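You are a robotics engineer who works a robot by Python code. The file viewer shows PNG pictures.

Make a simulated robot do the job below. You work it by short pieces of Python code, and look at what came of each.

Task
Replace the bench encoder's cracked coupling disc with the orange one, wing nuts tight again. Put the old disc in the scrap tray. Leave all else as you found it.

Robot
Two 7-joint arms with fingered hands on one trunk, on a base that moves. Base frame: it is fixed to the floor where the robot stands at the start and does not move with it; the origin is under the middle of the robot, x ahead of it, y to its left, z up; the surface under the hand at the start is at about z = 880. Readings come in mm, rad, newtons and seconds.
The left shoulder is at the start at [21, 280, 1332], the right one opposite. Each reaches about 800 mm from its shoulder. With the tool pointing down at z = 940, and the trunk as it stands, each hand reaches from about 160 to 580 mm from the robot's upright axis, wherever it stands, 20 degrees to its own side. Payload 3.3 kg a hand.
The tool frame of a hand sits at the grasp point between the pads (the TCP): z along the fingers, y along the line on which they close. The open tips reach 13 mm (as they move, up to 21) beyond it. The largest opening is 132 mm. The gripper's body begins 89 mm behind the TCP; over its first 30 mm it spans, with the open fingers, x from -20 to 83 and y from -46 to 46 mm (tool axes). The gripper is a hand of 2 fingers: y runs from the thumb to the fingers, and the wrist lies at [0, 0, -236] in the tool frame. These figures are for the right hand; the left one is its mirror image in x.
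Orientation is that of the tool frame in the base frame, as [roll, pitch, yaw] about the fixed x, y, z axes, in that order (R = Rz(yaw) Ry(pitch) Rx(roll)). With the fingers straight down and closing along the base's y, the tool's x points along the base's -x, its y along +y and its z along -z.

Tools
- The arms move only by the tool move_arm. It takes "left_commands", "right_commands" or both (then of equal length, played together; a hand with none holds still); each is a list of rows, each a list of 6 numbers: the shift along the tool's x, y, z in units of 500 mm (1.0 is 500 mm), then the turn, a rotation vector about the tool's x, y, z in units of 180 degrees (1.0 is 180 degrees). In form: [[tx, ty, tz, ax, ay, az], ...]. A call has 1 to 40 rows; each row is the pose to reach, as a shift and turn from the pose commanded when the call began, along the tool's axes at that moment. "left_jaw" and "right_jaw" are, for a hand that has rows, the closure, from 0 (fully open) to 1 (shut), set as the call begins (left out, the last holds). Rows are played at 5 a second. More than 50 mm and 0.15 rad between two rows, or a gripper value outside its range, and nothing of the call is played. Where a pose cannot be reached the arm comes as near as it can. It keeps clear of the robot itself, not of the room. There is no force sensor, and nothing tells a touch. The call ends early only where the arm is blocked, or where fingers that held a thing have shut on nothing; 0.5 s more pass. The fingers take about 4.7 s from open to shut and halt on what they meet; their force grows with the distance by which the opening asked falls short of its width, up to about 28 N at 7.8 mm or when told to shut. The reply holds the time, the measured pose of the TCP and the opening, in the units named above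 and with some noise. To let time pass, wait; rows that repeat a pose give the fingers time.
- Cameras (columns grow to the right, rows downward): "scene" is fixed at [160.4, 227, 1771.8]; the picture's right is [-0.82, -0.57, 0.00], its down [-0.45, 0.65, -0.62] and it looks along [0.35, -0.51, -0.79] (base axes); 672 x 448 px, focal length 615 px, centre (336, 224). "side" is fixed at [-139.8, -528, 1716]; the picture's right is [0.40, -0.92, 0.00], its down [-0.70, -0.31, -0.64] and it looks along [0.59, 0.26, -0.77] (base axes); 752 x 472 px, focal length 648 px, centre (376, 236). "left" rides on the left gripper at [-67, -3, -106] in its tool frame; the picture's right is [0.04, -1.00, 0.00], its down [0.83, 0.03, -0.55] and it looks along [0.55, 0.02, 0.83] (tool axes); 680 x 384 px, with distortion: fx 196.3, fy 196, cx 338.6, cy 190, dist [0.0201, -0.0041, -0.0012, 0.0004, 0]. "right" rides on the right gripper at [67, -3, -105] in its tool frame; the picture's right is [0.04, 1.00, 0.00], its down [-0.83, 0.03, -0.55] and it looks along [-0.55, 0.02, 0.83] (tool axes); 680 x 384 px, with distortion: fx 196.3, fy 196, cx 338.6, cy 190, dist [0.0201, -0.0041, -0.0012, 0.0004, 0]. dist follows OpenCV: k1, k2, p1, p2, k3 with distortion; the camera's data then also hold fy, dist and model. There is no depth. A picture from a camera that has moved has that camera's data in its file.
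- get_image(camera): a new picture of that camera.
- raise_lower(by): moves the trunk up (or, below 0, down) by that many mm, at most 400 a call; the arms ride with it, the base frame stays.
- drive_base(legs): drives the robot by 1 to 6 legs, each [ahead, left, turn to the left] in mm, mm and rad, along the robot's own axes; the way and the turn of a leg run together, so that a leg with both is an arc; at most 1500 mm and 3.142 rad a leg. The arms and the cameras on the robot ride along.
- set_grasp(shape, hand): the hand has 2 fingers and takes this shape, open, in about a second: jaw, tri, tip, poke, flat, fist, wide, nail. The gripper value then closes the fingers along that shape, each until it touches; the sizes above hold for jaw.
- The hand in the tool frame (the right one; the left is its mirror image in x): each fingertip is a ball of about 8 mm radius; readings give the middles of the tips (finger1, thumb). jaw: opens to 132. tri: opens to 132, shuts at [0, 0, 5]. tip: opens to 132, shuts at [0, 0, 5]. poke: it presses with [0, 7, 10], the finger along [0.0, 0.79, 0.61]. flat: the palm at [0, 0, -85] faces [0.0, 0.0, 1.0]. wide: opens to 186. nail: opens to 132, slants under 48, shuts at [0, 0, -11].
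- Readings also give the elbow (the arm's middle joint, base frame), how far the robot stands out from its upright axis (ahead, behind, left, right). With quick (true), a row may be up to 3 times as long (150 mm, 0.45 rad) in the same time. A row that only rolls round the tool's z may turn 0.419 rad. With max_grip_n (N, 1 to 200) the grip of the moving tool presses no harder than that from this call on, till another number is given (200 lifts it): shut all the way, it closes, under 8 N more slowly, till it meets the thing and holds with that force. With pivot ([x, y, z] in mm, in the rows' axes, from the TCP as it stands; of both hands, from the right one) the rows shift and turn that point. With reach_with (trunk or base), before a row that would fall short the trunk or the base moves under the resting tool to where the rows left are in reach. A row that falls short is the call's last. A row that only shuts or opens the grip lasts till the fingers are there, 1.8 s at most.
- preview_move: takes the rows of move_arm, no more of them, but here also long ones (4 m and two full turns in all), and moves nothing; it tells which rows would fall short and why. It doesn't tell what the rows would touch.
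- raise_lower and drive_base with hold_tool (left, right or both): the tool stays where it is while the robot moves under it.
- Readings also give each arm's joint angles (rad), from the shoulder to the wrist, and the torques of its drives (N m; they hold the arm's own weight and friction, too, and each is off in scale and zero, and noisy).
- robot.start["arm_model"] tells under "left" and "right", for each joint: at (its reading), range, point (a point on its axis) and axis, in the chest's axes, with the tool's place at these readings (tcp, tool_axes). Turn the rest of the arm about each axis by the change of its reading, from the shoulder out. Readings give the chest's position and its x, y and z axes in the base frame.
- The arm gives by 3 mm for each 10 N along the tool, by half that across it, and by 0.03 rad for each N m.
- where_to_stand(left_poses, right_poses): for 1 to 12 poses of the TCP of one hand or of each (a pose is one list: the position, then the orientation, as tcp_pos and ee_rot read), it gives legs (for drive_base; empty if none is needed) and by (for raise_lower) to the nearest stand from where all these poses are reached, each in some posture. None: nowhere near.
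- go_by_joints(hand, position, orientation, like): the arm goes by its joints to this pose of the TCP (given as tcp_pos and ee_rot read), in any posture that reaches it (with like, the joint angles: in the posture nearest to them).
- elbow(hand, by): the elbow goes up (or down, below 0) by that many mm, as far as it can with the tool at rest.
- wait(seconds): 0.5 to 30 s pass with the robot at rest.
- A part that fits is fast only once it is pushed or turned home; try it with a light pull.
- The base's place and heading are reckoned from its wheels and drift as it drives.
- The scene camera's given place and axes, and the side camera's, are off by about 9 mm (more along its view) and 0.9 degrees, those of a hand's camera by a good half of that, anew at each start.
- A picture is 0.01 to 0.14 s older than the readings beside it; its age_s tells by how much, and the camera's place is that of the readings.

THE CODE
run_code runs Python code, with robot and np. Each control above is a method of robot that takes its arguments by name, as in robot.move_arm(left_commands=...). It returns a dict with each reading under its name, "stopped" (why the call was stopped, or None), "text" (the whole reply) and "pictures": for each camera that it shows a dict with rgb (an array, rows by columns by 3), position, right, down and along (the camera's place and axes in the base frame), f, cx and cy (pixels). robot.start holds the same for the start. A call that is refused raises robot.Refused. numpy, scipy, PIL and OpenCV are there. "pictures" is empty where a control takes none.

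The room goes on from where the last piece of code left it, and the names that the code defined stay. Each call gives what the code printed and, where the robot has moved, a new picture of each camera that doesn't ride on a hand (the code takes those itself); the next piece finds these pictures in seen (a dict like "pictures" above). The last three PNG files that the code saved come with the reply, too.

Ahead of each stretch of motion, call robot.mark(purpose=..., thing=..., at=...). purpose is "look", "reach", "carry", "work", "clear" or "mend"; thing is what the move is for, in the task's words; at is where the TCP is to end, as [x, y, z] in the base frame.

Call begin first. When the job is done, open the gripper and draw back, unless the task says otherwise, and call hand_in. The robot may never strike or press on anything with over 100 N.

Request:
begin()

```text
The code runs in /workdir/runs/start0.
time_s: 0.0
left_tcp_pos: [540.7, 146.9, 1085.6]
left_ee_rot: [3.141, -0.002, 3.141]
left_width: 131.9
left_shape: jaw
left_fingertips: [[0.2, 74.0, 5.0], [0.1, -74.3, 5.5]]
left_joint angles: [1.126, -0.22, -0.157, 0.883, 0.11, -2.016, 1.738]
left_joint torques: [18.43, -1.81, 0.03, 6.86, -0.09, 0.01, 0.13]
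left_elbow: [293.5, 211.9, 1235.6]
right_tcp_pos: [315.5, -404.5, 1087.4]
right_ee_rot: [3.14, -0.003, -3.141]
right_width: 131.7
right_shape: jaw
right_fingertips: [[0.5, 73.9, 5.0], [-0.7, -73.7, 4.4]]
right_joint angles: [-0.564, 2.264, 0.396, 2.129, -1.019, 0.33, 0.984]
right_joint torques: [9.2, 5.25, 4.54, -2.06, -0.13, 0.02, -0.2]
right_elbow: [145.3, -497.2, 1482.1]
trunk travel left (down, up): [-613.0, 148.0]
robot x, y, heading: [-1.1, -0.4, -0.004]
stands out: [631.0, 280.0, 340.0, 576.0]
chest position: [5.0, -3.0, 1331.3]
chest axes: [[1.0, 0.0, -0.0078], [0.0, 1.0, 0.0016], [0.0078, -0.0016, 1.0]]
at 0 s; pictures: scene, side
```

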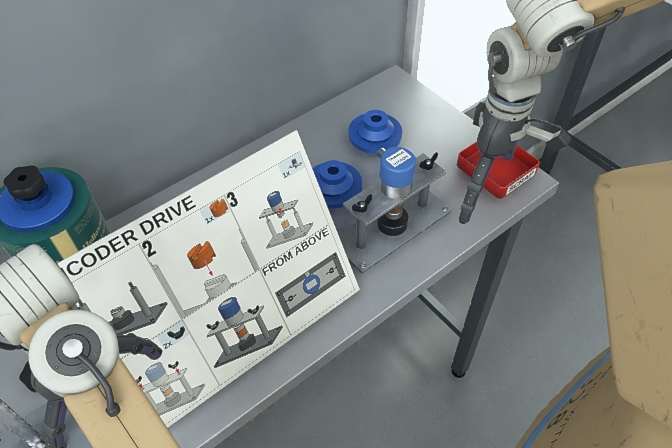

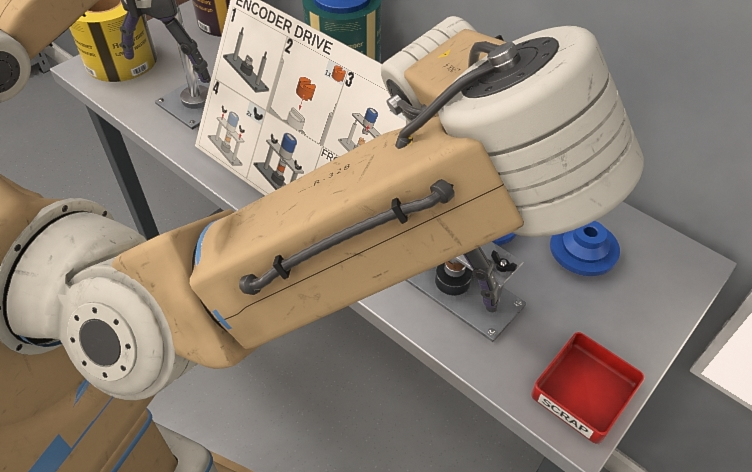

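```python
from PIL import Image
import cv2, json
print(robot.start.keys())
print(robot.start['text'])
def save(p,name,crop=None,s=1):
    im=Image.fromarray(p['rgb'])
    if crop: im=im.crop(crop)
    if s!=1: im=im.resize((int(im.width*s),int(im.height*s)),Image.LANCZOS)
    im.save(name)
P={}
for c in ['scene','side','left','right']:
    r=robot.get_image(camera=c); P[c]=r['pictures'][c]
    print(c,{k:v for k,v in P[c].items() if k!='rgb'})
save(P['left'],'l.png',s=2);save(P['right'],'r.png',s=2)
save(P['scene'],'s.png',(300,90,560,290),5)
print(robot.start['arm_model'])
```

```text
dict_keys(['stopped', 'text', 'time_s', 'left_tcp_pos', 'left_ee_rot', 'left_width', 'left_shape', 'left_fingertips', 'left_joint angles', 'left_joint torques', 'left_elbow', 'right_tcp_pos', 'right_ee_rot', 'right_width', 'right_shape', 'right_fingertips', 'right_joint angles', 'right_joint torques', 'right_elbow', 'trunk travel left (down, up)', 'robot x, y, heading', 'stands out', 'chest position', 'chest axes', 'pictures', 'arm_model'])
time_s: 0.0
left_tcp_pos: [540.7, 146.9, 1085.6]
left_ee_rot: [3.141, -0.002, 3.141]
left_width: 131.9
left_shape: jaw
left_fingertips: [[0.2, 74.0, 5.0], [0.1, -74.3, 5.5]]
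left_joint angles: [1.126, -0.22, -0.157, 0.883, 0.11, -2.016, 1.738]
left_joint torques: [18.43, -1.81, 0.03, 6.86, -0.09, 0.01, 0.13]
left_elbow: [293.5, 211.9, 1235.6]
right_tcp_pos: [315.5, -404.5, 1087.4]
right_ee_rot: [3.14, -0.003, -3.141]
right_width: 131.7
right_shape: jaw
right_fingertips: [[0.5, 73.9, 5.0], [-0.7, -73.7, 4.4]]
right_joint angles: [-0.564, 2.264, 0.396, 2.129, -1.019, 0.33, 0.984]
right_joint torques: [9.2, 5.25, 4.54, -2.06, -0.13, 0.02, -0.2]
right_elbow: [145.3, -497.2, 1482.1]
trunk travel left (down, up): [-613.0, 148.0]
robot x, y, heading: [-1.1, -0.4, -0.004]
stands out: [631.0, 280.0, 340.0, 576.0]
chest position: [5.0, -3.0, 1331.3]
chest axes: [[1.0, 0.0, -0.0078], [0.0, 1.0, 0.0016], [0.0078, -0.0016, 1.0]]
scene {'position': array([ 160.4,  227. , 1771.8]), 'right': array([-0.825 , -0.5651,  0.    ]), 'down': array([-0.4452,  0.65  , -0.6159]), 'along': array([ 0.348 , -0.5081, -0.7879]), 'f': 615.4, 'cx': 336.0, 'cy': 224.0, 'age_s': 0.057}
side {'position': array([-139.8, -528. , 1716. ]), 'right': array([ 0.4018, -0.9157,  0.    ]), 'down': array([-0.7041, -0.3089, -0.6394]), 'along': array([ 0.5855,  0.2569, -0.7689]), 'f': 648.4, 'cx': 376.0, 'cy': 236.0, 'age_s': 0.085}
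left {'position': array([ 604.3,  144.1, 1191.6]), 'right': array([-0.0409, -0.9992, -0.0012]), 'down': array([-0.8312,  0.0333,  0.5549]), 'along': array([-0.5544,  0.0237, -0.8319]), 'f': 196.3, 'cx': 338.6, 'cy': 190.0, 'fy': 196.0, 'dist': array([ 0.0201, -0.0041, -0.0012,  0.0004,  0.    ]), 'model': 'radial', 'age_s': 0.025}
right {'position': array([ 247.9, -407.8, 1192.2]), 'right': array([-3.890e-02,  9.993e-01,  9.000e-04]), 'down': array([0.8332, 0.032 , 0.5521]), 'along': array([ 0.5517,  0.0223, -0.8337]), 'f': 196.3, 'cx': 338.6, 'cy': 190.0, 'fy': 196.0, 'dist': array([ 0.0201, -0.0041, -0.0012,  0.0004,  0.    ]), 'model': 'radial', 'age_s': 0.046}
{'left': {'at': [1.12626, -0.22061, -0.15656, 0.88383, 0.10926, -2.01673, 1.73782], 'range': [[-1.15192, 2.96706], [-0.40143, 2.56563], [-2.56563, 2.56563], [0.03491, 2.51327], [-1.46608, 1.46608], [-2.00713, 2.00713], [-3.00197, 3.00197]], 'point': [[14.9, 216.3, 0.6], [14.9, 282.4, 0.5], [92.0, 263.2, -35.8], [282.9, 214.2, -94.9], [465.8, 161.4, -33.5], [528.5, 150.9, -2.3], [529.0, 150.7, -57.3]], 'axis': [[0.0, -1.0, 0.0016], [0.4266, 0.0015, 0.9044], [-0.8825, 0.2196, 0.4159], [-0.2621, -0.9639, -0.0473], [-0.4346, 0.0742, 0.8975], [-0.1666, -0.986, 0.0008], [-0.0104, 0.0026, 0.9999]], 'slides': [False, False, False, False, False, False, False], 'tcp': [530.9, 150.3, -238.6], 'tool_axes': [[-0.9999, 0.0003, -0.0104], [0.0003, 1.0, -0.0026], [0.0104, -0.0026, -0.9999]]}, 'right': {'at': [-0.56409, 2.26317, 0.39567, 2.1286, -1.0198, 0.32952, 0.98524], 'range': [[-1.15192, 2.96706], [-0.40143, 2.56563], [-2.56563, 2.56563], [0.03491, 2.51327], [-1.46608, 1.46608], [-2.00713, 2.00713], [-3.00197, 3.00197]], 'point': [[14.9, -212.0, 1.3], [14.9, -278.0, 1.4], [44.5, -345.2, 48.8], [140.2, -495.0, 152.5], [284.7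, -387.9, 64.9], [304.5, -400.7, -1.9], [305.1, -400.8, -56.9]], 'axis': [[0.0, -1.0, 0.0016], [-0.8471, 0.0009, 0.5314], [0.3392, -0.7688, 0.542], [0.0509, 0.5904, 0.8055], [0.7851, -0.5222, 0.3331], [0.5526, 0.8334, 0.0042], [0.0108, -0.0021, -0.9999]], 'slides': [False, False, False, False, False, False, False], 'tcp': [307.1, -401.2, -238.2], 'tool_axes': [[-0.9999, -0.0001, -0.0108], [0.0, 1.0, -0.0021], [0.0108, -0.0021, -0.9999]]}}
at 0 s; pictures: l.png, r.png, s.png
```

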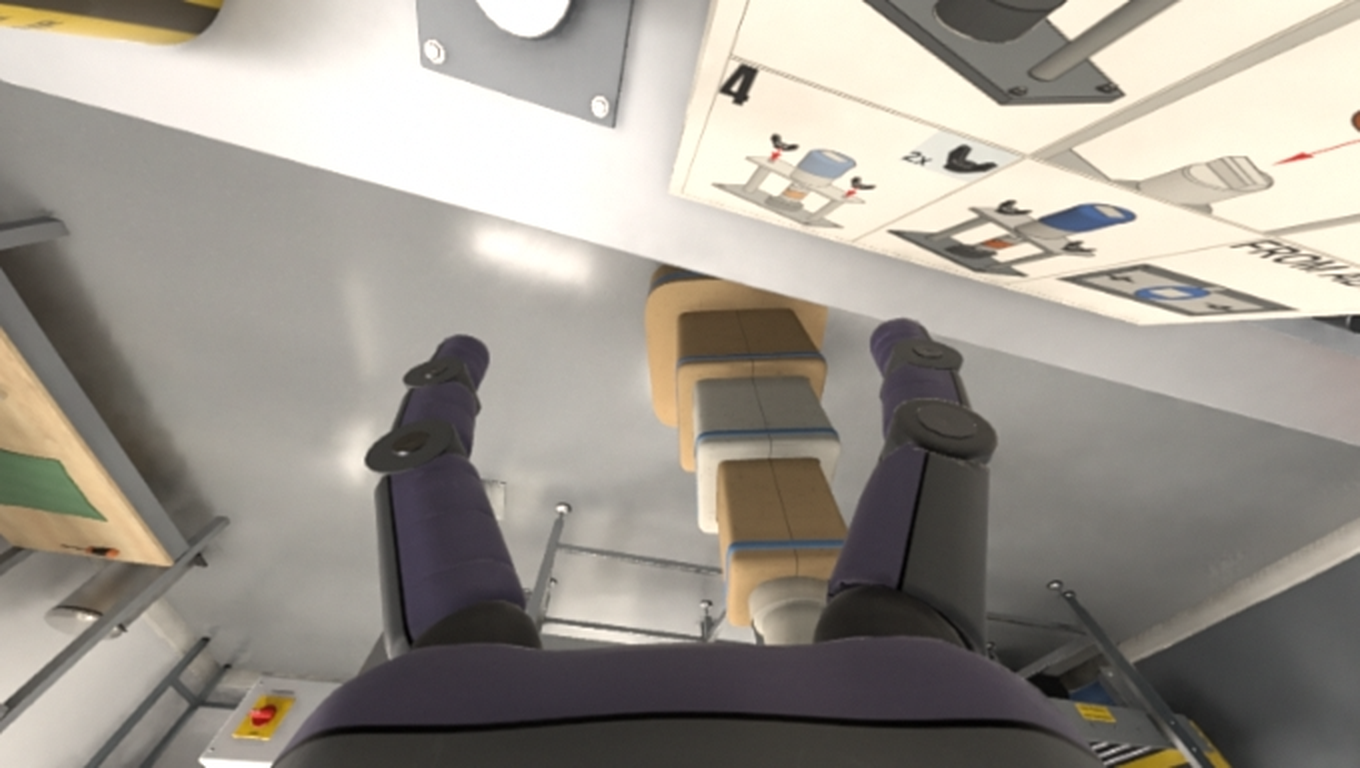

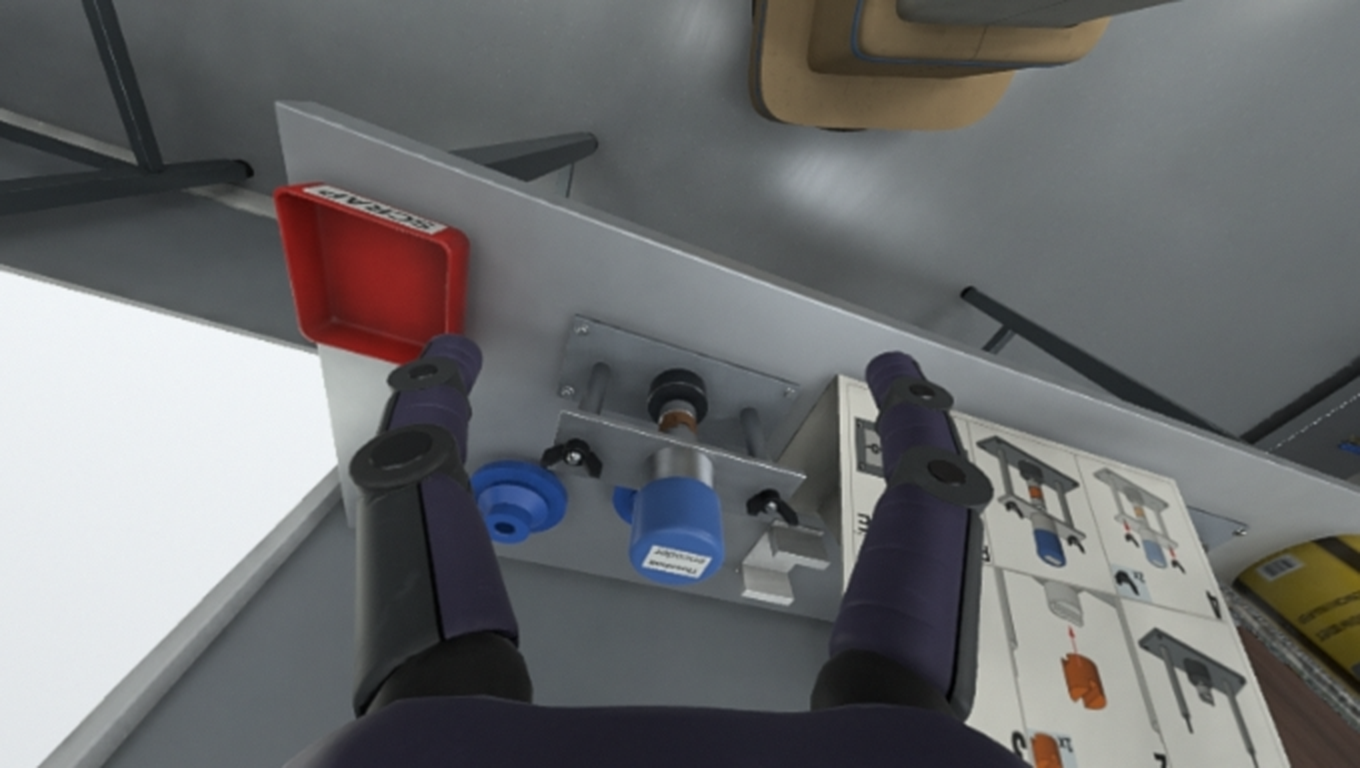

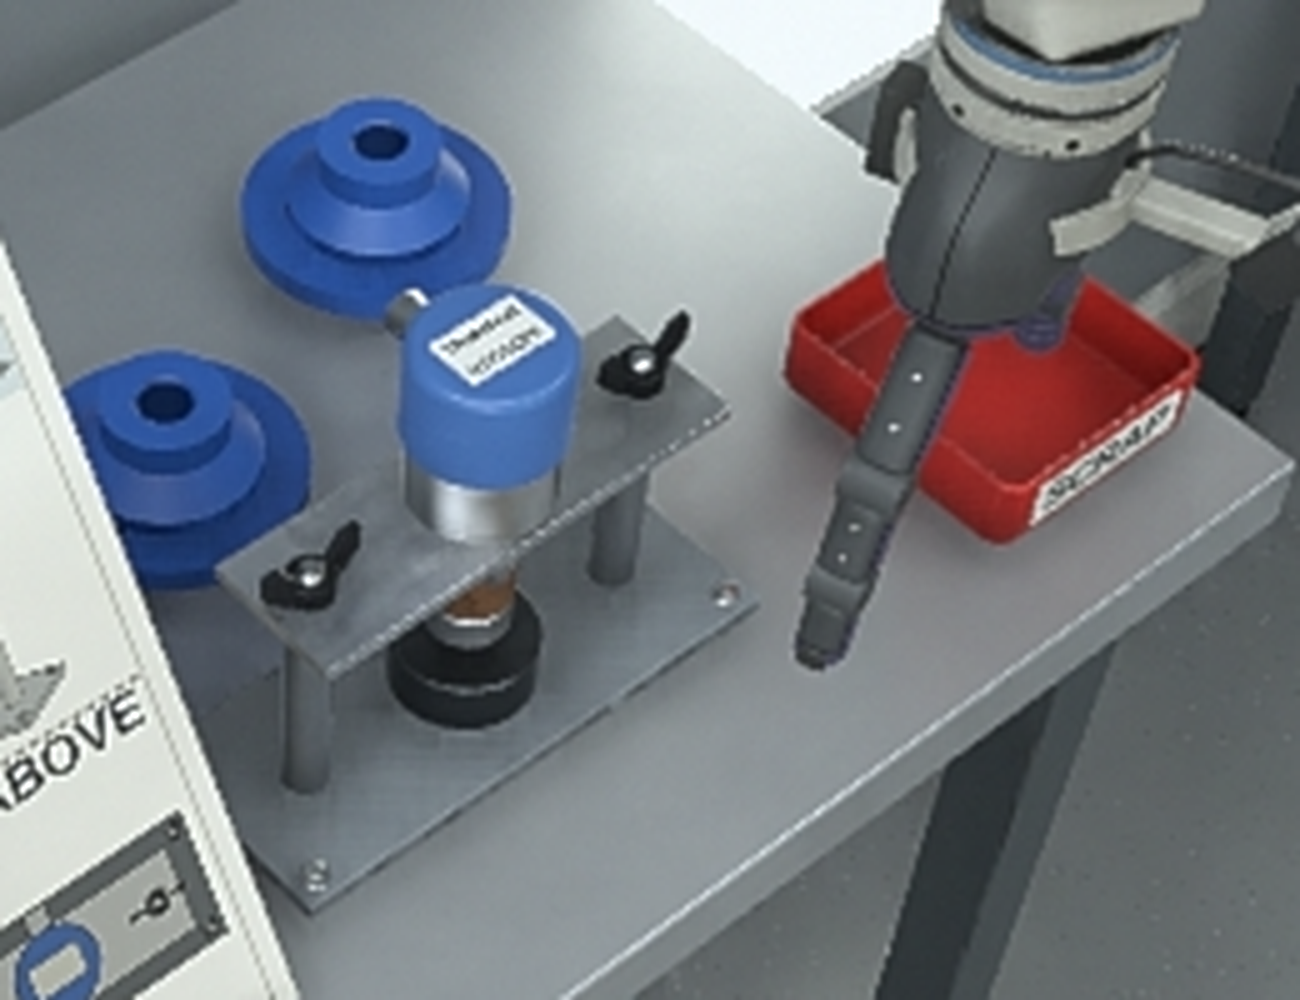

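```python
save(P['scene'],'a.png',(50,120,370,440),4)
save(P['side'],'b.png',(40,0,420,210),4)
save(P['right'],'c.png',(210,130,450,320),6)
```

```text
at 0 s; pictures: a.png, b.png, c.png
```

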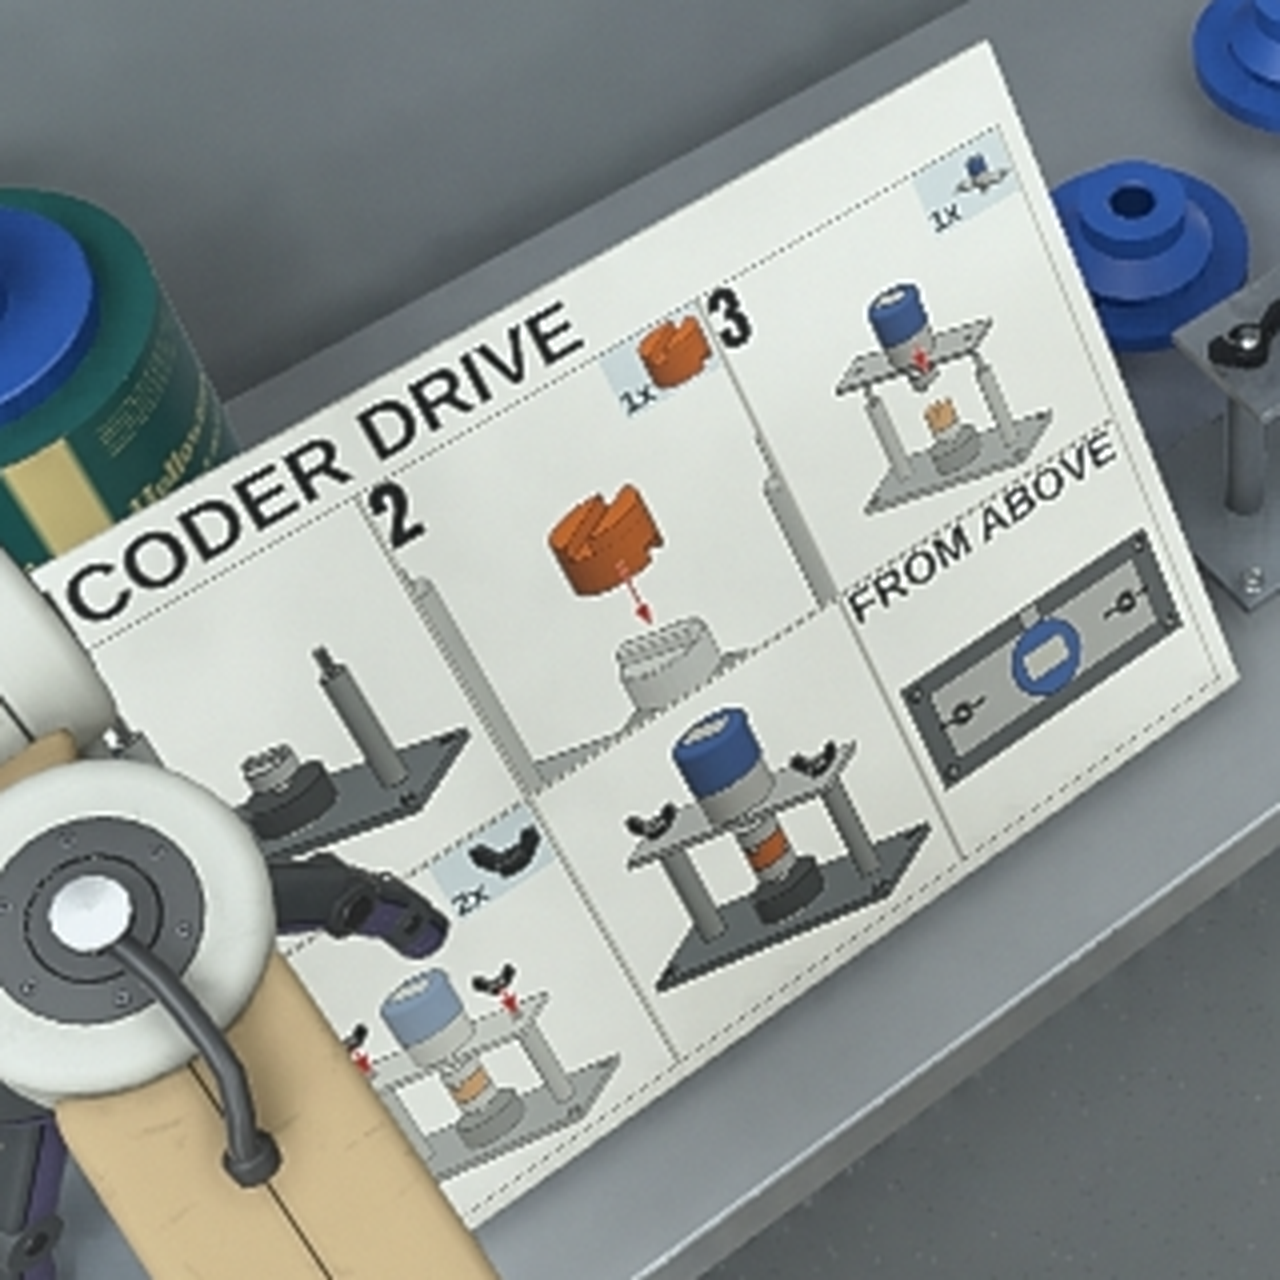

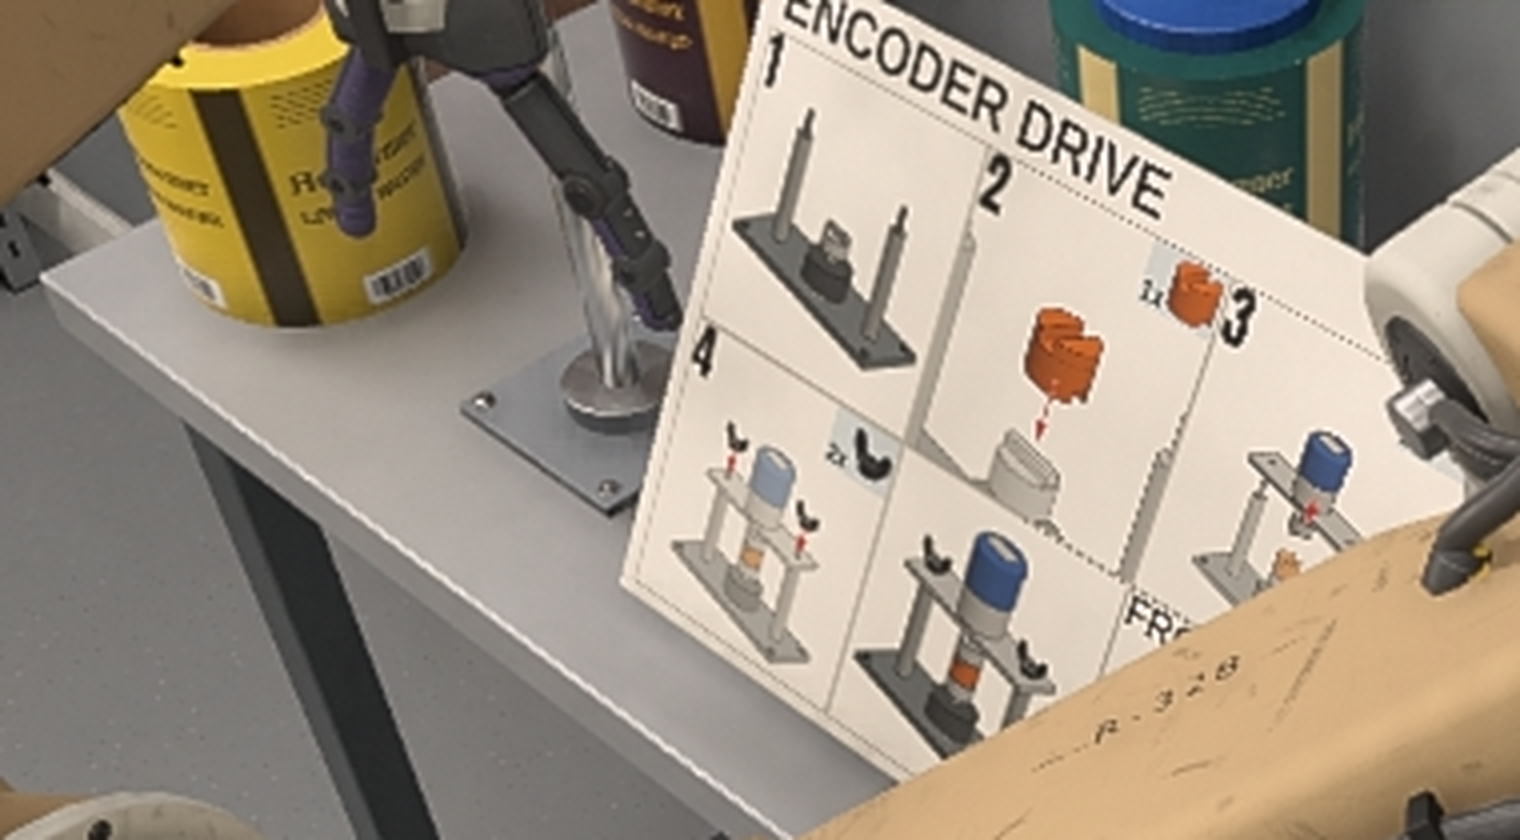

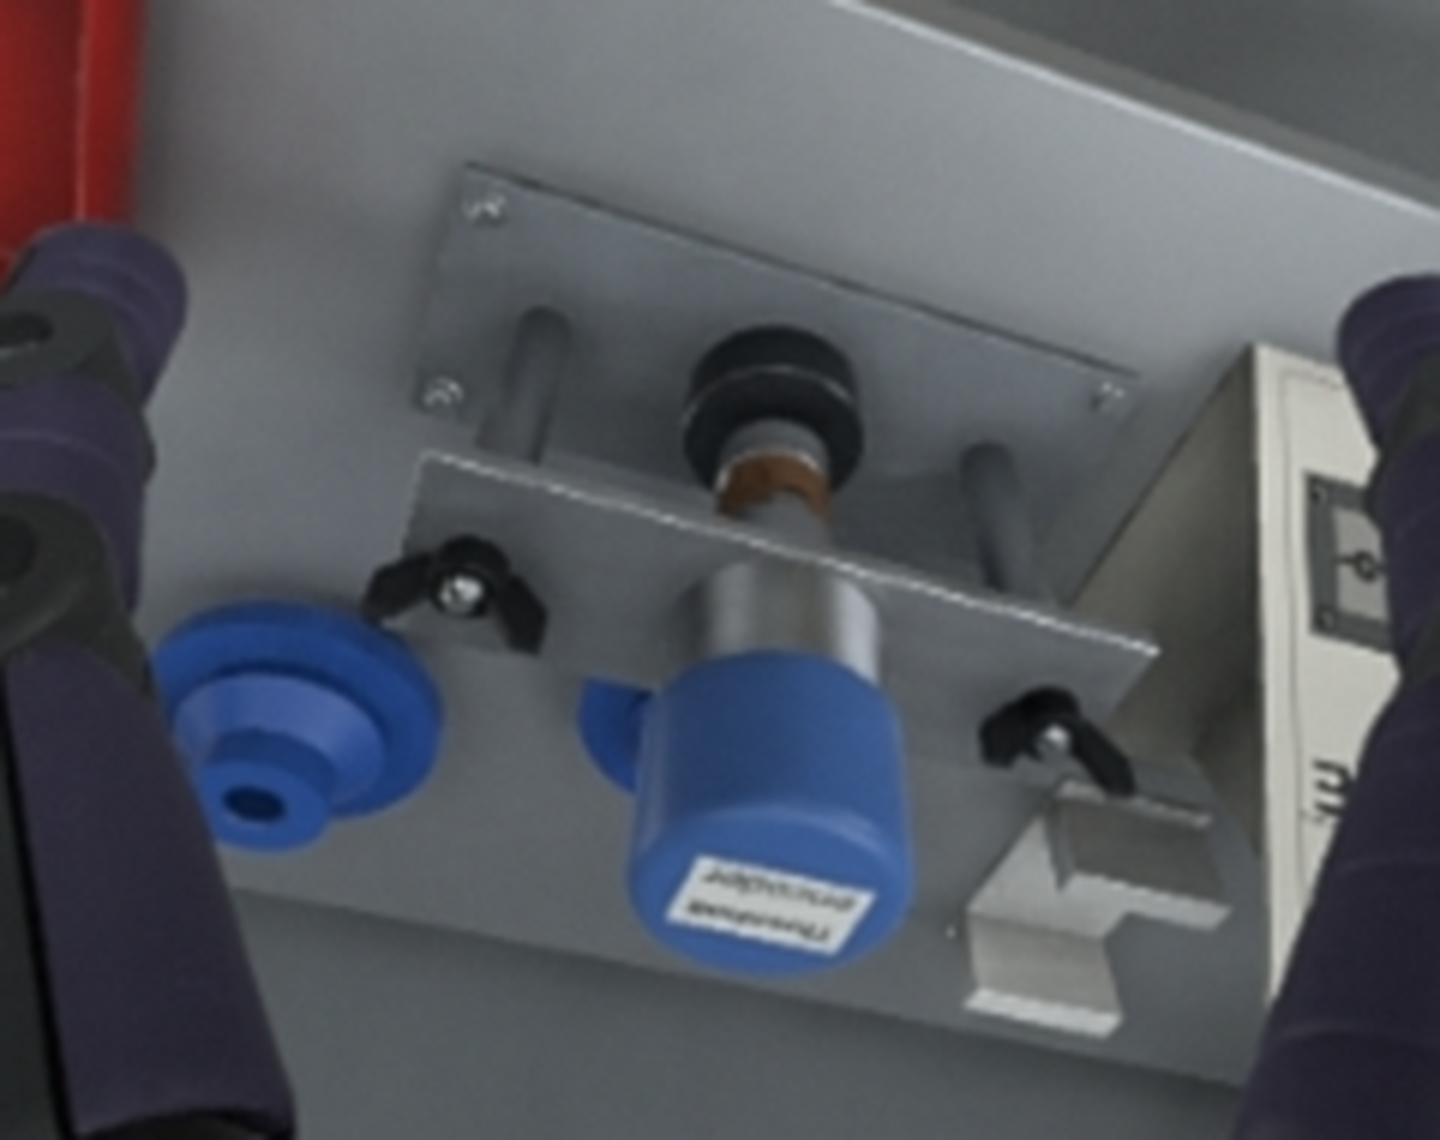

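```python
from scipy.spatial.transform import Rotation as Rot
from scipy.optimize import least_squares
np.set_printoptions(precision=3,suppress=True,linewidth=150)
def Kof(p): return np.array([[p['f'],0,p['cx']],[0,p.get('fy',p['f']),p['cy']],[0,0,1.]])
def Rc(p): return np.array([p['right'],p['down'],p['along']]).T
def ray(p,uv):
    d=p.get('dist',np.zeros(5))
    n=cv2.undistortPoints(np.array([[uv]],float),Kof(p),np.array(d,float))[0,0]
    v=Rc(p)@np.array([n[0],n[1],1]); return np.array(p['position'],float),v/np.linalg.norm(v)
def onz(p,uv,z):
    o,v=ray(p,uv); return o+v*(z-o[2])/v[2]
def proj(p,X):
    X=np.atleast_2d(np.array(X,float)); Y=(X-p['position'])@Rc(p)
    uv,_=cv2.projectPoints(Y,np.zeros(3),np.zeros(3),Kof(p),np.array(p.get('dist',np.zeros(5)),float))
    return uv[:,0,:]
def tri(obs):
    A=np.zeros((3,3));b=np.zeros(3);L=[]
    for p,uv in obs:
        o,v=ray(p,uv);M=np.eye(3)-np.outer(v,v);A+=M;b+=M@o;L.append((o,M))
    X=np.linalg.solve(A,b);return X,[round(float(np.linalg.norm(M@(X-o))),1) for o,M in L]
sc=lambda x,y:(300+x/5-.5,90+y/5-.5)
rc=lambda x,y:(210+x/6-.5,130+y/6-.5)
pts={'nutR':(sc(643,362),rc(460,594)),'nutL':(sc(311,572),rc(1052,740)),'label':(sc(493,340),rc(770,904)),
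'plateFR':(sc(730,410),rc(425,455)),'plateFL':(sc(328,674),rc(1158,651)),'screwFR':(sc(727,594),rc(485,205)),'screwFL':(sc(315,875),rc(1108,393)),'cone':(sc(381,142),rc(252,802))}
for k,(a,b) in pts.items(): print(k,*tri([(P['scene'],a),(P['right'],b)]))
print('side nutR',tri([(P['side'],(504,264)),(P['right'],rc(460,594))]))
print('cone',tri([(P['side'],(591,231)),(P['scene'],sc(381,142))]))
for n,uv in dict(b1=(1255,345),st1=(1120,1030),st2=(1230,920),st3=(1210,820),wall=(700,980),wall2=(1230,1090)).items(): print(n,onz(P['right'],rc(*uv),880))
print('boardcorner',onz(P['scene'],(359,290),880))
save(P['side'],'b.png',(400,190,700,460),4)
save(P['left'],'a.png',(0,200,150,340),6)
save(P['scene'],'c.png',(0,150,220,448),4)
```

```text
nutR [ 446.656 -473.859  996.157] [2.3, 2.3]
nutL [ 489.72  -329.015  997.725] [1.6, 1.6]
label [ 469.332 -401.018 1056.398] [1.8, 1.8]
plateFR [ 414.162 -480.154  986.096] [2.3, 2.3]
plateFL [ 466.737 -304.08   987.558] [0.9, 0.9]
screwFR [ 401.442 -485.147  888.757] [3.1, 3.1]
screwFL [ 460.187 -294.395  887.129] [2.6, 2.6]
cone [ 617.577 -580.42   929.965] [2.6, 2.6]
side nutR (array([ 432.173, -470.36 , 1003.236]), [3.6, 3.6])
cone (array([ 611.346, -575.655,  932.292]), [6.3, 6.3])
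b1 [ 442.031 -249.077  880.   ]
st1 [ 852.192 -209.591  880.   ]
st2 [ 754.114 -178.332  880.   ]
st3 [ 681.16 -205.14  880.  ]
wall [ 814.883 -421.617  880.   ]
wall2 [ 909.677 -139.499  880.   ]
boardcorner [ 441.76  -252.874  880.   ]
at 0 s; pictures: b.png, a.png, c.png
```

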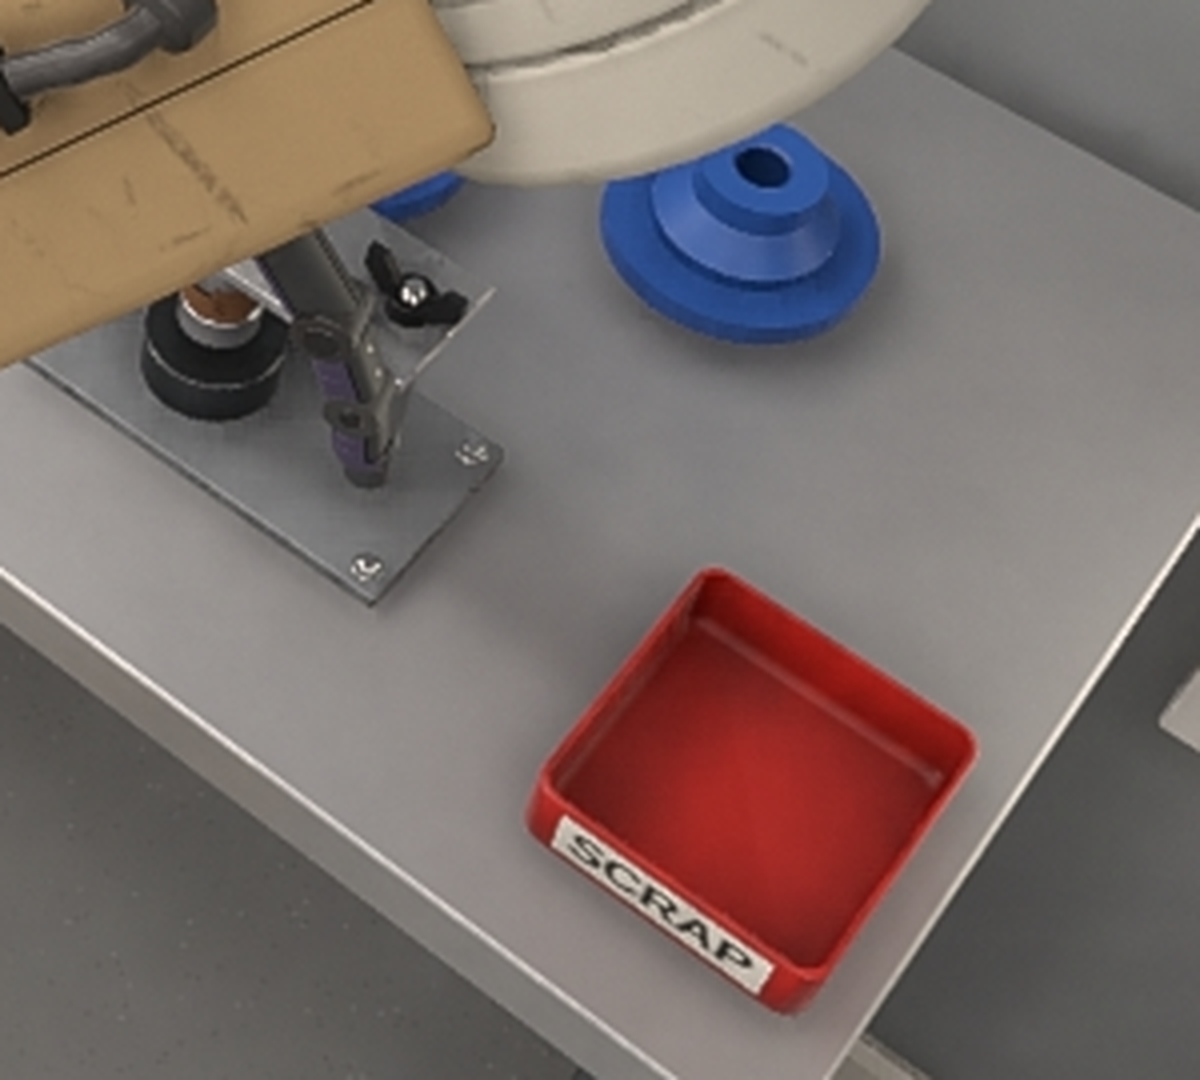

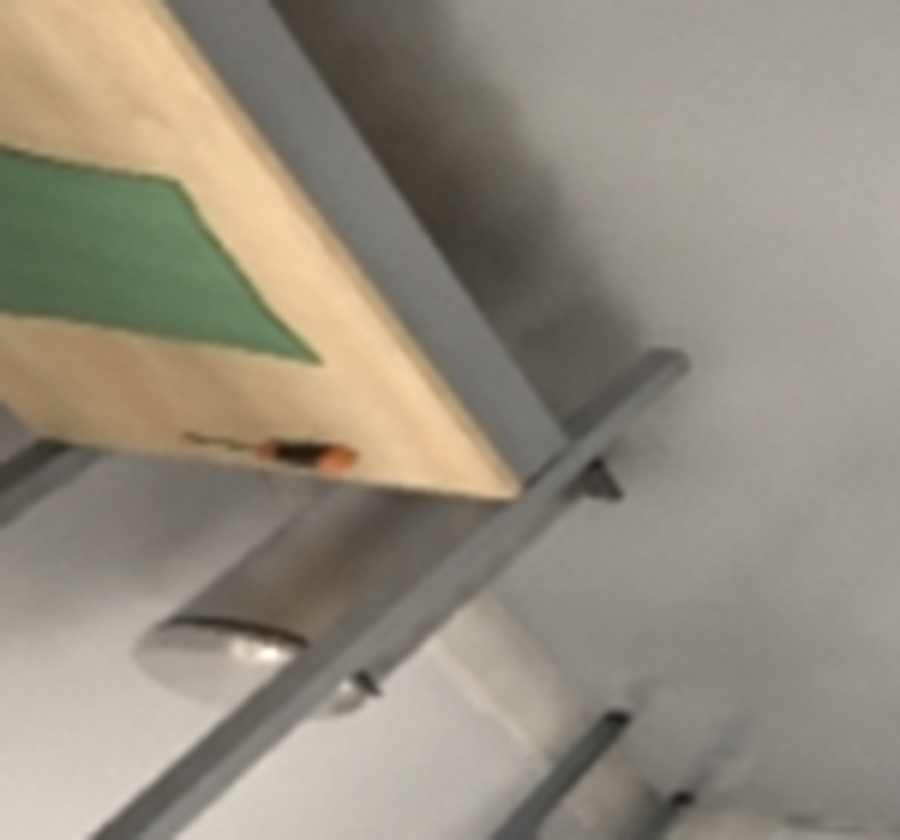

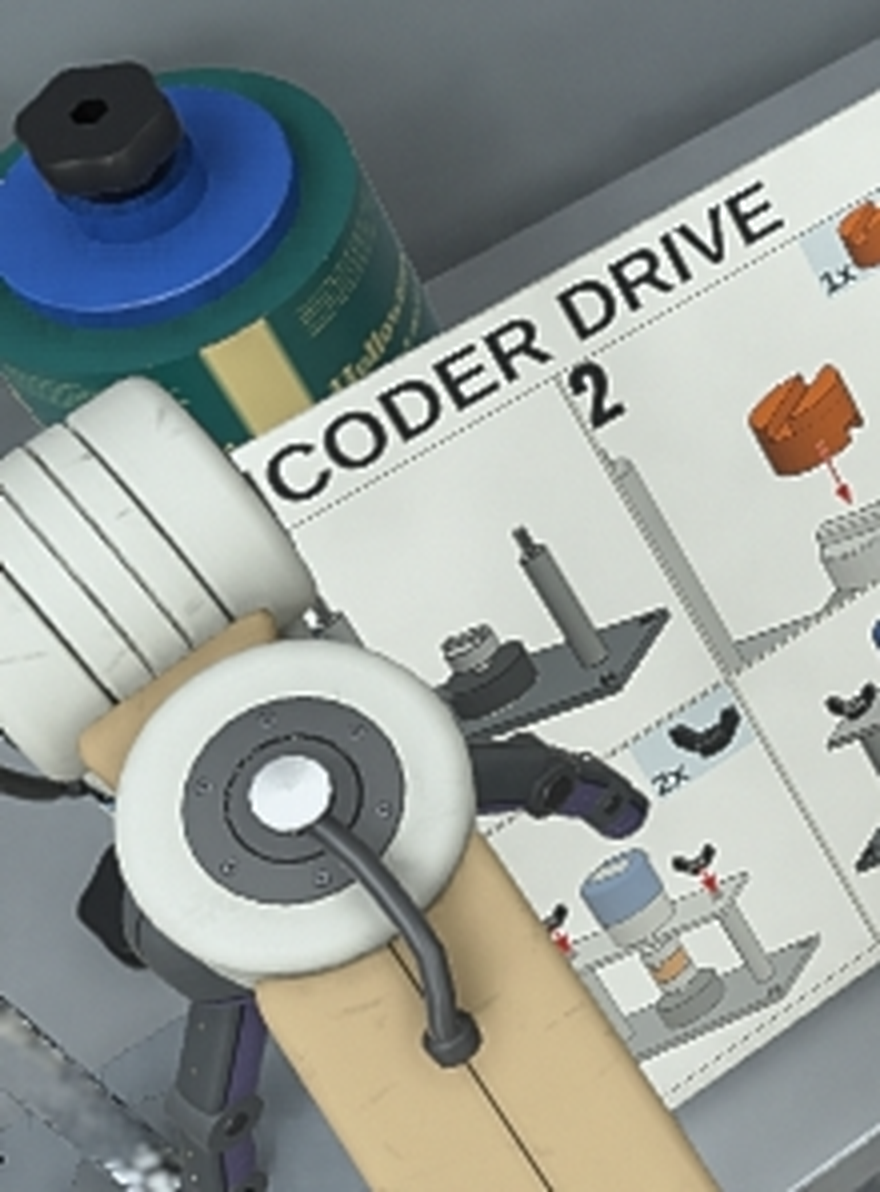

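```python
import time
C0=np.array([468.2,-401.4,0]);U=np.array([43.06,144.8,0]);U/=np.linalg.norm(U);V=np.array([U[1],-U[0],0]);Z=np.array([0,0,1.])
def uvz(X): d=np.array(X)-C0; return np.array([d@U,d@V,d[2]])
print(np.degrees(np.arctan2(V[1],V[0])))
bl=tri([(P['side'],(40+622/4,580/4)),(P['left'],(335,95))]);print('board BL',bl,uvz(bl[0]))
br=onz(P['scene'],(359,290),880);print(uvz(br), uvz(onz(P['scene'],(50+470/4,120+1228/4),880)))
o,v=ray(P['scene'],(297,130))
for z in [1050,1100,1130,1160,1190]: print(z,uvz(onz(P['scene'],(297,130),z)),proj(P['right'],onz(P['scene'],(297,130),z)))
for uv in [(420,188),(422,290)]:
  for z in [880,950,1000,1030]: print(uv,uvz(onz(P['right'],uv,z)))
print('table edge',[uvz(onz(P['scene'],q,880)) for q in [(558,182),(412,290),(398,66),(300,117)]])
print('tray',[uvz(onz(P['scene'],sc(*q),912)) for q in [(795,320),(1010,490),(1197,365)]])
print('cones',uvz(onz(P['scene'],sc(165,402),930)),uvz(onz(P['scene'],sc(381,142),930)))
print('base front',[onz(P['right'],q,250) for q in [(385,60),(440,64),(495,58)]])
print('leg',uvz(onz(P['scene'],(458,375),0)),uvz(onz(P['right'],(296,71),0)),uvz(onz(P['right'],(484,146),0)))
yaw=np.pi-0.289
r=robot.where_to_stand(left_poses=[[468,-401,1035,np.pi,0,yaw],[468,-401,1130,np.pi,0,yaw]],right_poses=[[447,-474,1000,np.pi,0,yaw],[490,-329,1000,np.pi,0,yaw],[468,-401,940,np.pi,0,yaw],[400,-640,930,np.pi,0,yaw],[580,-320,895,np.pi,0,yaw]])
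print(r['text'])
```

```text
-16.5611981385239
board BL (array([561.305, 151.559, 884.385]), [0.3, 0.3]) [556.559 -68.373 884.385]
[134.828 -67.679 880.   ] [504.272 -70.188 880.   ]
1050 [  83.506  162.298 1050.   ] [[352.898 338.578]]
1100 [ 113.368  118.211 1100.   ] [[386.14  371.314]]
1130 [ 131.285   91.758 1130.   ] [[414.057 398.805]]
1160 [ 149.203   65.306 1160.   ] [[451.709 435.715]]
1190 [ 167.12    38.853 1190.   ] [[504.458 486.633]]
(420, 188) [142.121 -67.339 880.   ]
(420, 188) [ 94.8   -99.177 950.   ]
(420, 188) [  61.    -121.918 1000.   ]
(420, 188) [  40.72  -135.563 1030.   ]
(422, 290) [333.85  234.705 880.   ]
(422, 290) [243.541 135.144 950.   ]
(422, 290) [ 179.034   64.029 1000.   ]
(422, 290) [ 140.33   21.36 1030.  ]
table edge [array([-324.657, -123.82 ,  880.   ]), array([  64.961, -124.314,  880.   ]), array([-325.798,  335.955,  880.   ]), array([-46.893, 340.137, 880.   ])]
tray [array([-203.714,   33.042,  912.   ]), array([-201.929,  -78.968,  912.   ]), array([-306.352,  -81.226,  912.   ])]
cones [ 24.692 140.517 930.   ] [-131.811  196.714  930.   ]
base front [array([ 244.92 , -222.702,  250.   ]), array([251.086,  -0.726, 250.   ]), array([225.483, 207.825, 250.   ])]
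leg [-278.056  -90.383    0.   ] [-259.593  -89.68     0.   ] [945.039 -69.6     0.   ]
legs: None
by: None
at 0 s; pictures: scene, side
```

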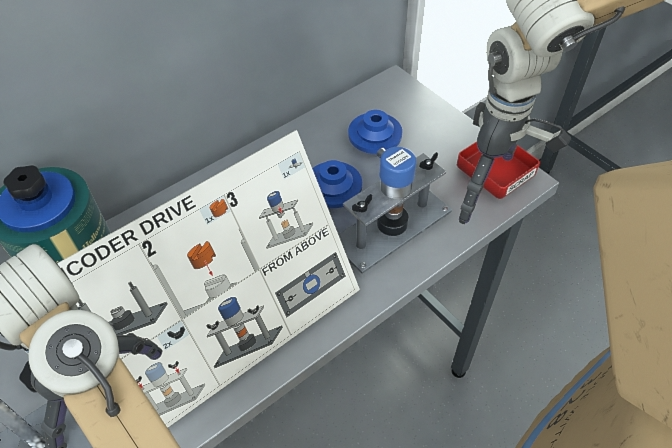

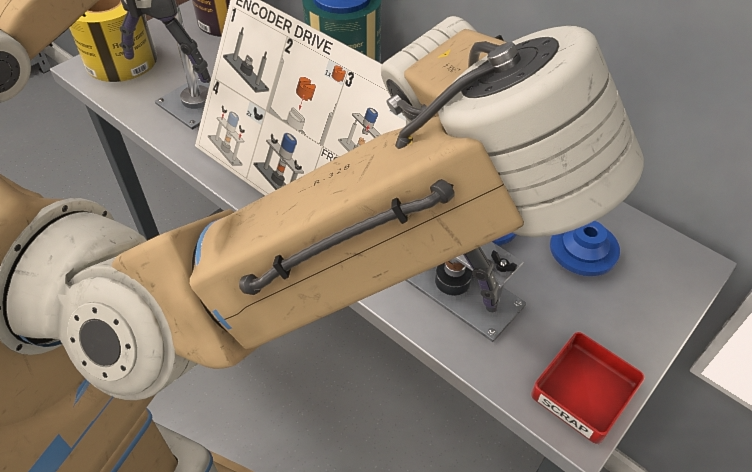

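```python
AM=robot.start['arm_model']
def fk(h,q):
    m=AM[h];R=np.eye(3);t=np.zeros(3);pts=[]
    for i in range(7):
        p=np.array(m['point'][i]);a=np.array(m['axis'][i]);a=a/np.linalg.norm(a)
        pts.append(R@p+t)
        Ri=cv2.Rodrigues(a*(q[i]-m['at'][i]))[0]
        t=t+R@(p-Ri@p);R=R@Ri
    return R@np.array(m['tcp'])+t,R@np.array(m['tool_axes']).T,np.array(pts)
def ik(h,p,R,q0,w=0.5):
    rg=np.array(AM[h]['range']);q0=np.clip(q0,rg[:,0]+.021,rg[:,1]-.021)
    def f(q):
        a,b,_=fk(h,q);return np.r_[a-p,300*cv2.Rodrigues(b@R.T)[0].ravel(),w*(q-q0)]
    s=least_squares(f,q0,bounds=(rg[:,0]+.02,rg[:,1]-.02),max_nfev=80)
    return s.x,np.linalg.norm(s.fun[:6])
def Rz(a): return Rot.from_euler('z',a).as_matrix()
RD=np.diag([-1.,1,-1]);TH=np.arctan2(V[1],V[0])
def W(u,v,z): return C0+u*U+v*V+z*Z
qL=np.array(robot.start['left_joint angles']);qR=np.array(robot.start['right_joint angles'])
rng=np.random.default_rng(0)
def chestp(X,su,sv,hd,cz): return Rz(-hd)@(X-W(su,sv,0))-np.array([5,-3,cz])
for su,sv,cz in [(50,-450,1331),(0,-450,1331),(0,-420,1331),(0,-450,1250)]:
    print('stand',su,sv,cz)
    for h,n,X,a in [('left','enc',W(0,0,1035),0),('left','encup',W(0,0,1120),0),('left','park',W(300,-100,1150),0),('right','nR',W(-75,0,1000),0),('right','nL',W(75,0,1000),0),('right','nLup',W(75,0,1080),0),('right','disc',W(0,0,935),0),('right','tray',W(-255,-25,920),0),('right','new',W(100,120,895),0)]:
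        q,e=ik(h,chestp(X,su,sv,TH,cz),Rz(a)@RD,qL if h=='left' else qR)
        print(' ',h,n,q,round(e,1))
```

```text
stand 50 -450 1331
  left enc [ 0.793 -0.381 -0.719  1.197  0.619 -1.987  1.78 ] 54.7
  left encup [ 0.873 -0.381 -0.667  1.238  0.554 -1.987  1.814] 90.8
  left park [ 1.491  0.028  0.396  0.055 -1.369 -1.987  2.907] 165.3
  right nR [-1.132  2.546  0.925  1.938 -0.825  0.148  1.32 ] 130.9
  right nL [-1.132  2.546  1.017  2.049 -0.722  0.103  1.456] 229.5
  right nLup [-1.132  2.546  1.206  2.016 -0.88   0.188  1.493] 209.3
  right disc [-1.132  2.546  0.823  2.025 -0.634  0.057  1.361] 204.7
  right tray [-1.132  2.546  0.459  1.814 -0.566  0.14   1.106] 68.6
  right new [-1.132  2.546  0.814  1.926 -0.503  0.062  1.302] 332.0
stand 0 -450 1331
  left enc [ 0.842 -0.381 -0.586  1.101  0.495 -1.987  1.781] 22.7
  left encup [ 0.957 -0.381 -0.517  1.089  0.461 -1.987  1.768] 74.4
  left park [ 1.489  0.179  0.407  0.055 -1.37  -1.987  2.757] 165.9
  right nR [-1.132  2.546  0.961  1.983 -0.793  0.13   1.373] 162.2
  right nL [-1.132  2.546  1.04   2.075 -0.686  0.093  1.489] 265.2
  right nLup [-1.132  2.546  1.214  2.044 -0.823  0.172  1.531] 244.9
  right disc [-1.132  2.546  0.861  2.056 -0.616  0.048  1.399] 237.5
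  right tray [-1.132  2.546  0.546  1.885 -0.602  0.099  1.172] 89.1
  right new [-1.132  2.546  0.846  1.955 -0.49   0.051  1.334] 364.6
stand 0 -420 1331
  left enc [ 0.766 -0.381 -0.609  1.184  0.41  -1.987  1.888] 31.7
  left encup [ 0.872 -0.381 -0.574  1.19   0.43  -1.987  1.85 ] 90.0
  left park [ 1.459  0.186  0.414  0.055 -1.401 -1.987  2.778] 193.4
  right nR [-1.132  2.546  0.973  2.043 -0.81   0.115  1.422] 152.5
  right nL [-1.132  2.546  1.051  2.123 -0.697  0.084  1.529] 257.4
  right nLup [-1.132  2.546  1.233  2.094 -0.837  0.171  1.58 ] 237.1
  right disc [-1.132  2.546  0.865  2.106 -0.625  0.032  1.433] 229.2
  right tray [-1.132  2.546  0.537  1.953 -0.606  0.058  1.207] 77.8
  right new [-1.132  2.546  0.849  1.992 -0.498  0.042  1.358] 353.3
stand 0 -450 1250
  left enc [ 0.95  -0.381 -0.521  1.092  0.461 -1.987  1.771] 71.9
  left encup [ 1.712 -0.381  0.444  0.055 -1.014 -1.95   2.982] 39.2
  left park [ 1.734  0.126  0.207  0.055 -0.594 -1.987  2.063] 184.1
  right nR [-1.132  2.546  1.185  1.941 -1.005  0.225  1.393] 141.7
  right nL [-1.132  2.546  1.216  2.043 -0.824  0.173  1.531] 244.8
  right nLup [-1.132  2.546  1.398  2.004 -0.965  0.255  1.555] 236.1
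  right disc [-1.132  2.546  1.043  2.029 -0.773  0.125  1.446] 207.1
  right tray [-1.132  2.546  0.798  1.826 -0.891  0.204  1.176] 47.9
  right new [-1.132  2.546  0.971  1.926 -0.586  0.098  1.36 ] 332.1
at 0 s; pictures: none, as the robot has not moved
```

```python
def ikall(h,p,R,n=25,free7=True):
    rg=np.array(AM[h]['range']).copy();out=[]
    if free7: rg[6]=[-6,6]
    mid=rg.mean(1);hw=(rg[:,1]-rg[:,0])/2
    def f(q):
        a,b,_=fk(h,q);mg=np.minimum(q-rg[:,0],rg[:,1]-q)
        return np.r_[a-p,300*cv2.Rodrigues(b@R.T)[0].ravel(),3*np.exp(-mg[:6]*2.5)]
    for k in range(n):
        s=least_squares(f,mid+hw*rng.uniform(-.8,.8,7)*np.r_[np.ones(6),.5],bounds=(rg[:,0],rg[:,1]),max_nfev=60)
        q=s.x;q[6]=(q[6]+np.pi)%(2*np.pi)-np.pi
        if np.linalg.norm(s.fun[:6])<1.5 and all(np.abs(q-o[0])[:6].max()>.5 for o in out):
            out.append((q,np.minimum(q-rg[:,0],rg[:,1]-q)[:6].min()))
    return sorted(out,key=lambda o:-o[1])
t=time.time()
for p in [(450,-450,-331),(450,-300,-331),(450,-150,-331),(450,0,-331),(450,-300,-470),(450,-150,-470),(450,0,-470),(380,0,-470),(450,100,-470),(450,-150,-580),(550,0,-580)]:
    print(p)
    for q,m in ikall('right',np.array(p,float),RD,n=10)[:4]: print('   ',q,round(m,2),fk('right',q)[2][3])
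print(time.time()-t)
```

```text
(450, -450, -331)
    [1.772 0.059 2.197 1.132 1.061 0.446 1.899] 0.37 [ 301.599 -317.956   44.239]
    [ 1.762  0.704 -2.204  1.079 -1.183  0.366  0.4  ] 0.28 [ 250.435 -449.072   31.153]
(450, -300, -331)
    [ 1.795  0.481 -2.173  1.361 -1.122  0.298  0.887] 0.34 [ 280.507 -392.122   46.754]
    [ 1.864 -0.337  2.323  1.403  0.968  0.378  2.066] 0.06 [ 289.96  -201.156   65.161]
(450, -150, -331)
    [ 1.775  0.088 -2.157  1.239 -1.088  0.375  1.183] 0.38 [ 304.045 -279.939   46.344]
(450, 0, -331)
(450, -300, -470)
    [ 1.37   0.391 -2.023  0.982 -1.026  0.127  0.668] 0.44 [ 285.981 -365.736  -65.263]
    [ 1.424 -0.274  2.173  1.019  0.943  0.194  2.291] 0.13 [ 296.334 -221.612  -55.541]
(450, -150, -470)
    [ 1.351 -0.018 -2.071  0.773 -1.062  0.185  0.894] 0.38 [ 295.968 -248.225  -74.369]
    [ 0.638 -0.122 -0.12   0.945 -0.733 -1.606 -0.669] 0.28 [ 210.242 -239.487 -213.027]
(450, 0, -470)
(380, 0, -470)
    [ 0.657 -0.332 -0.444  0.818 -0.891 -1.53  -0.134] 0.07 [ 201.457 -171.795 -197.442]
(450, 100, -470)
(450, -150, -580)
(550, 0, -580)
3.5939505100250244
at 0 s; pictures: none, as the robot has not moved
```

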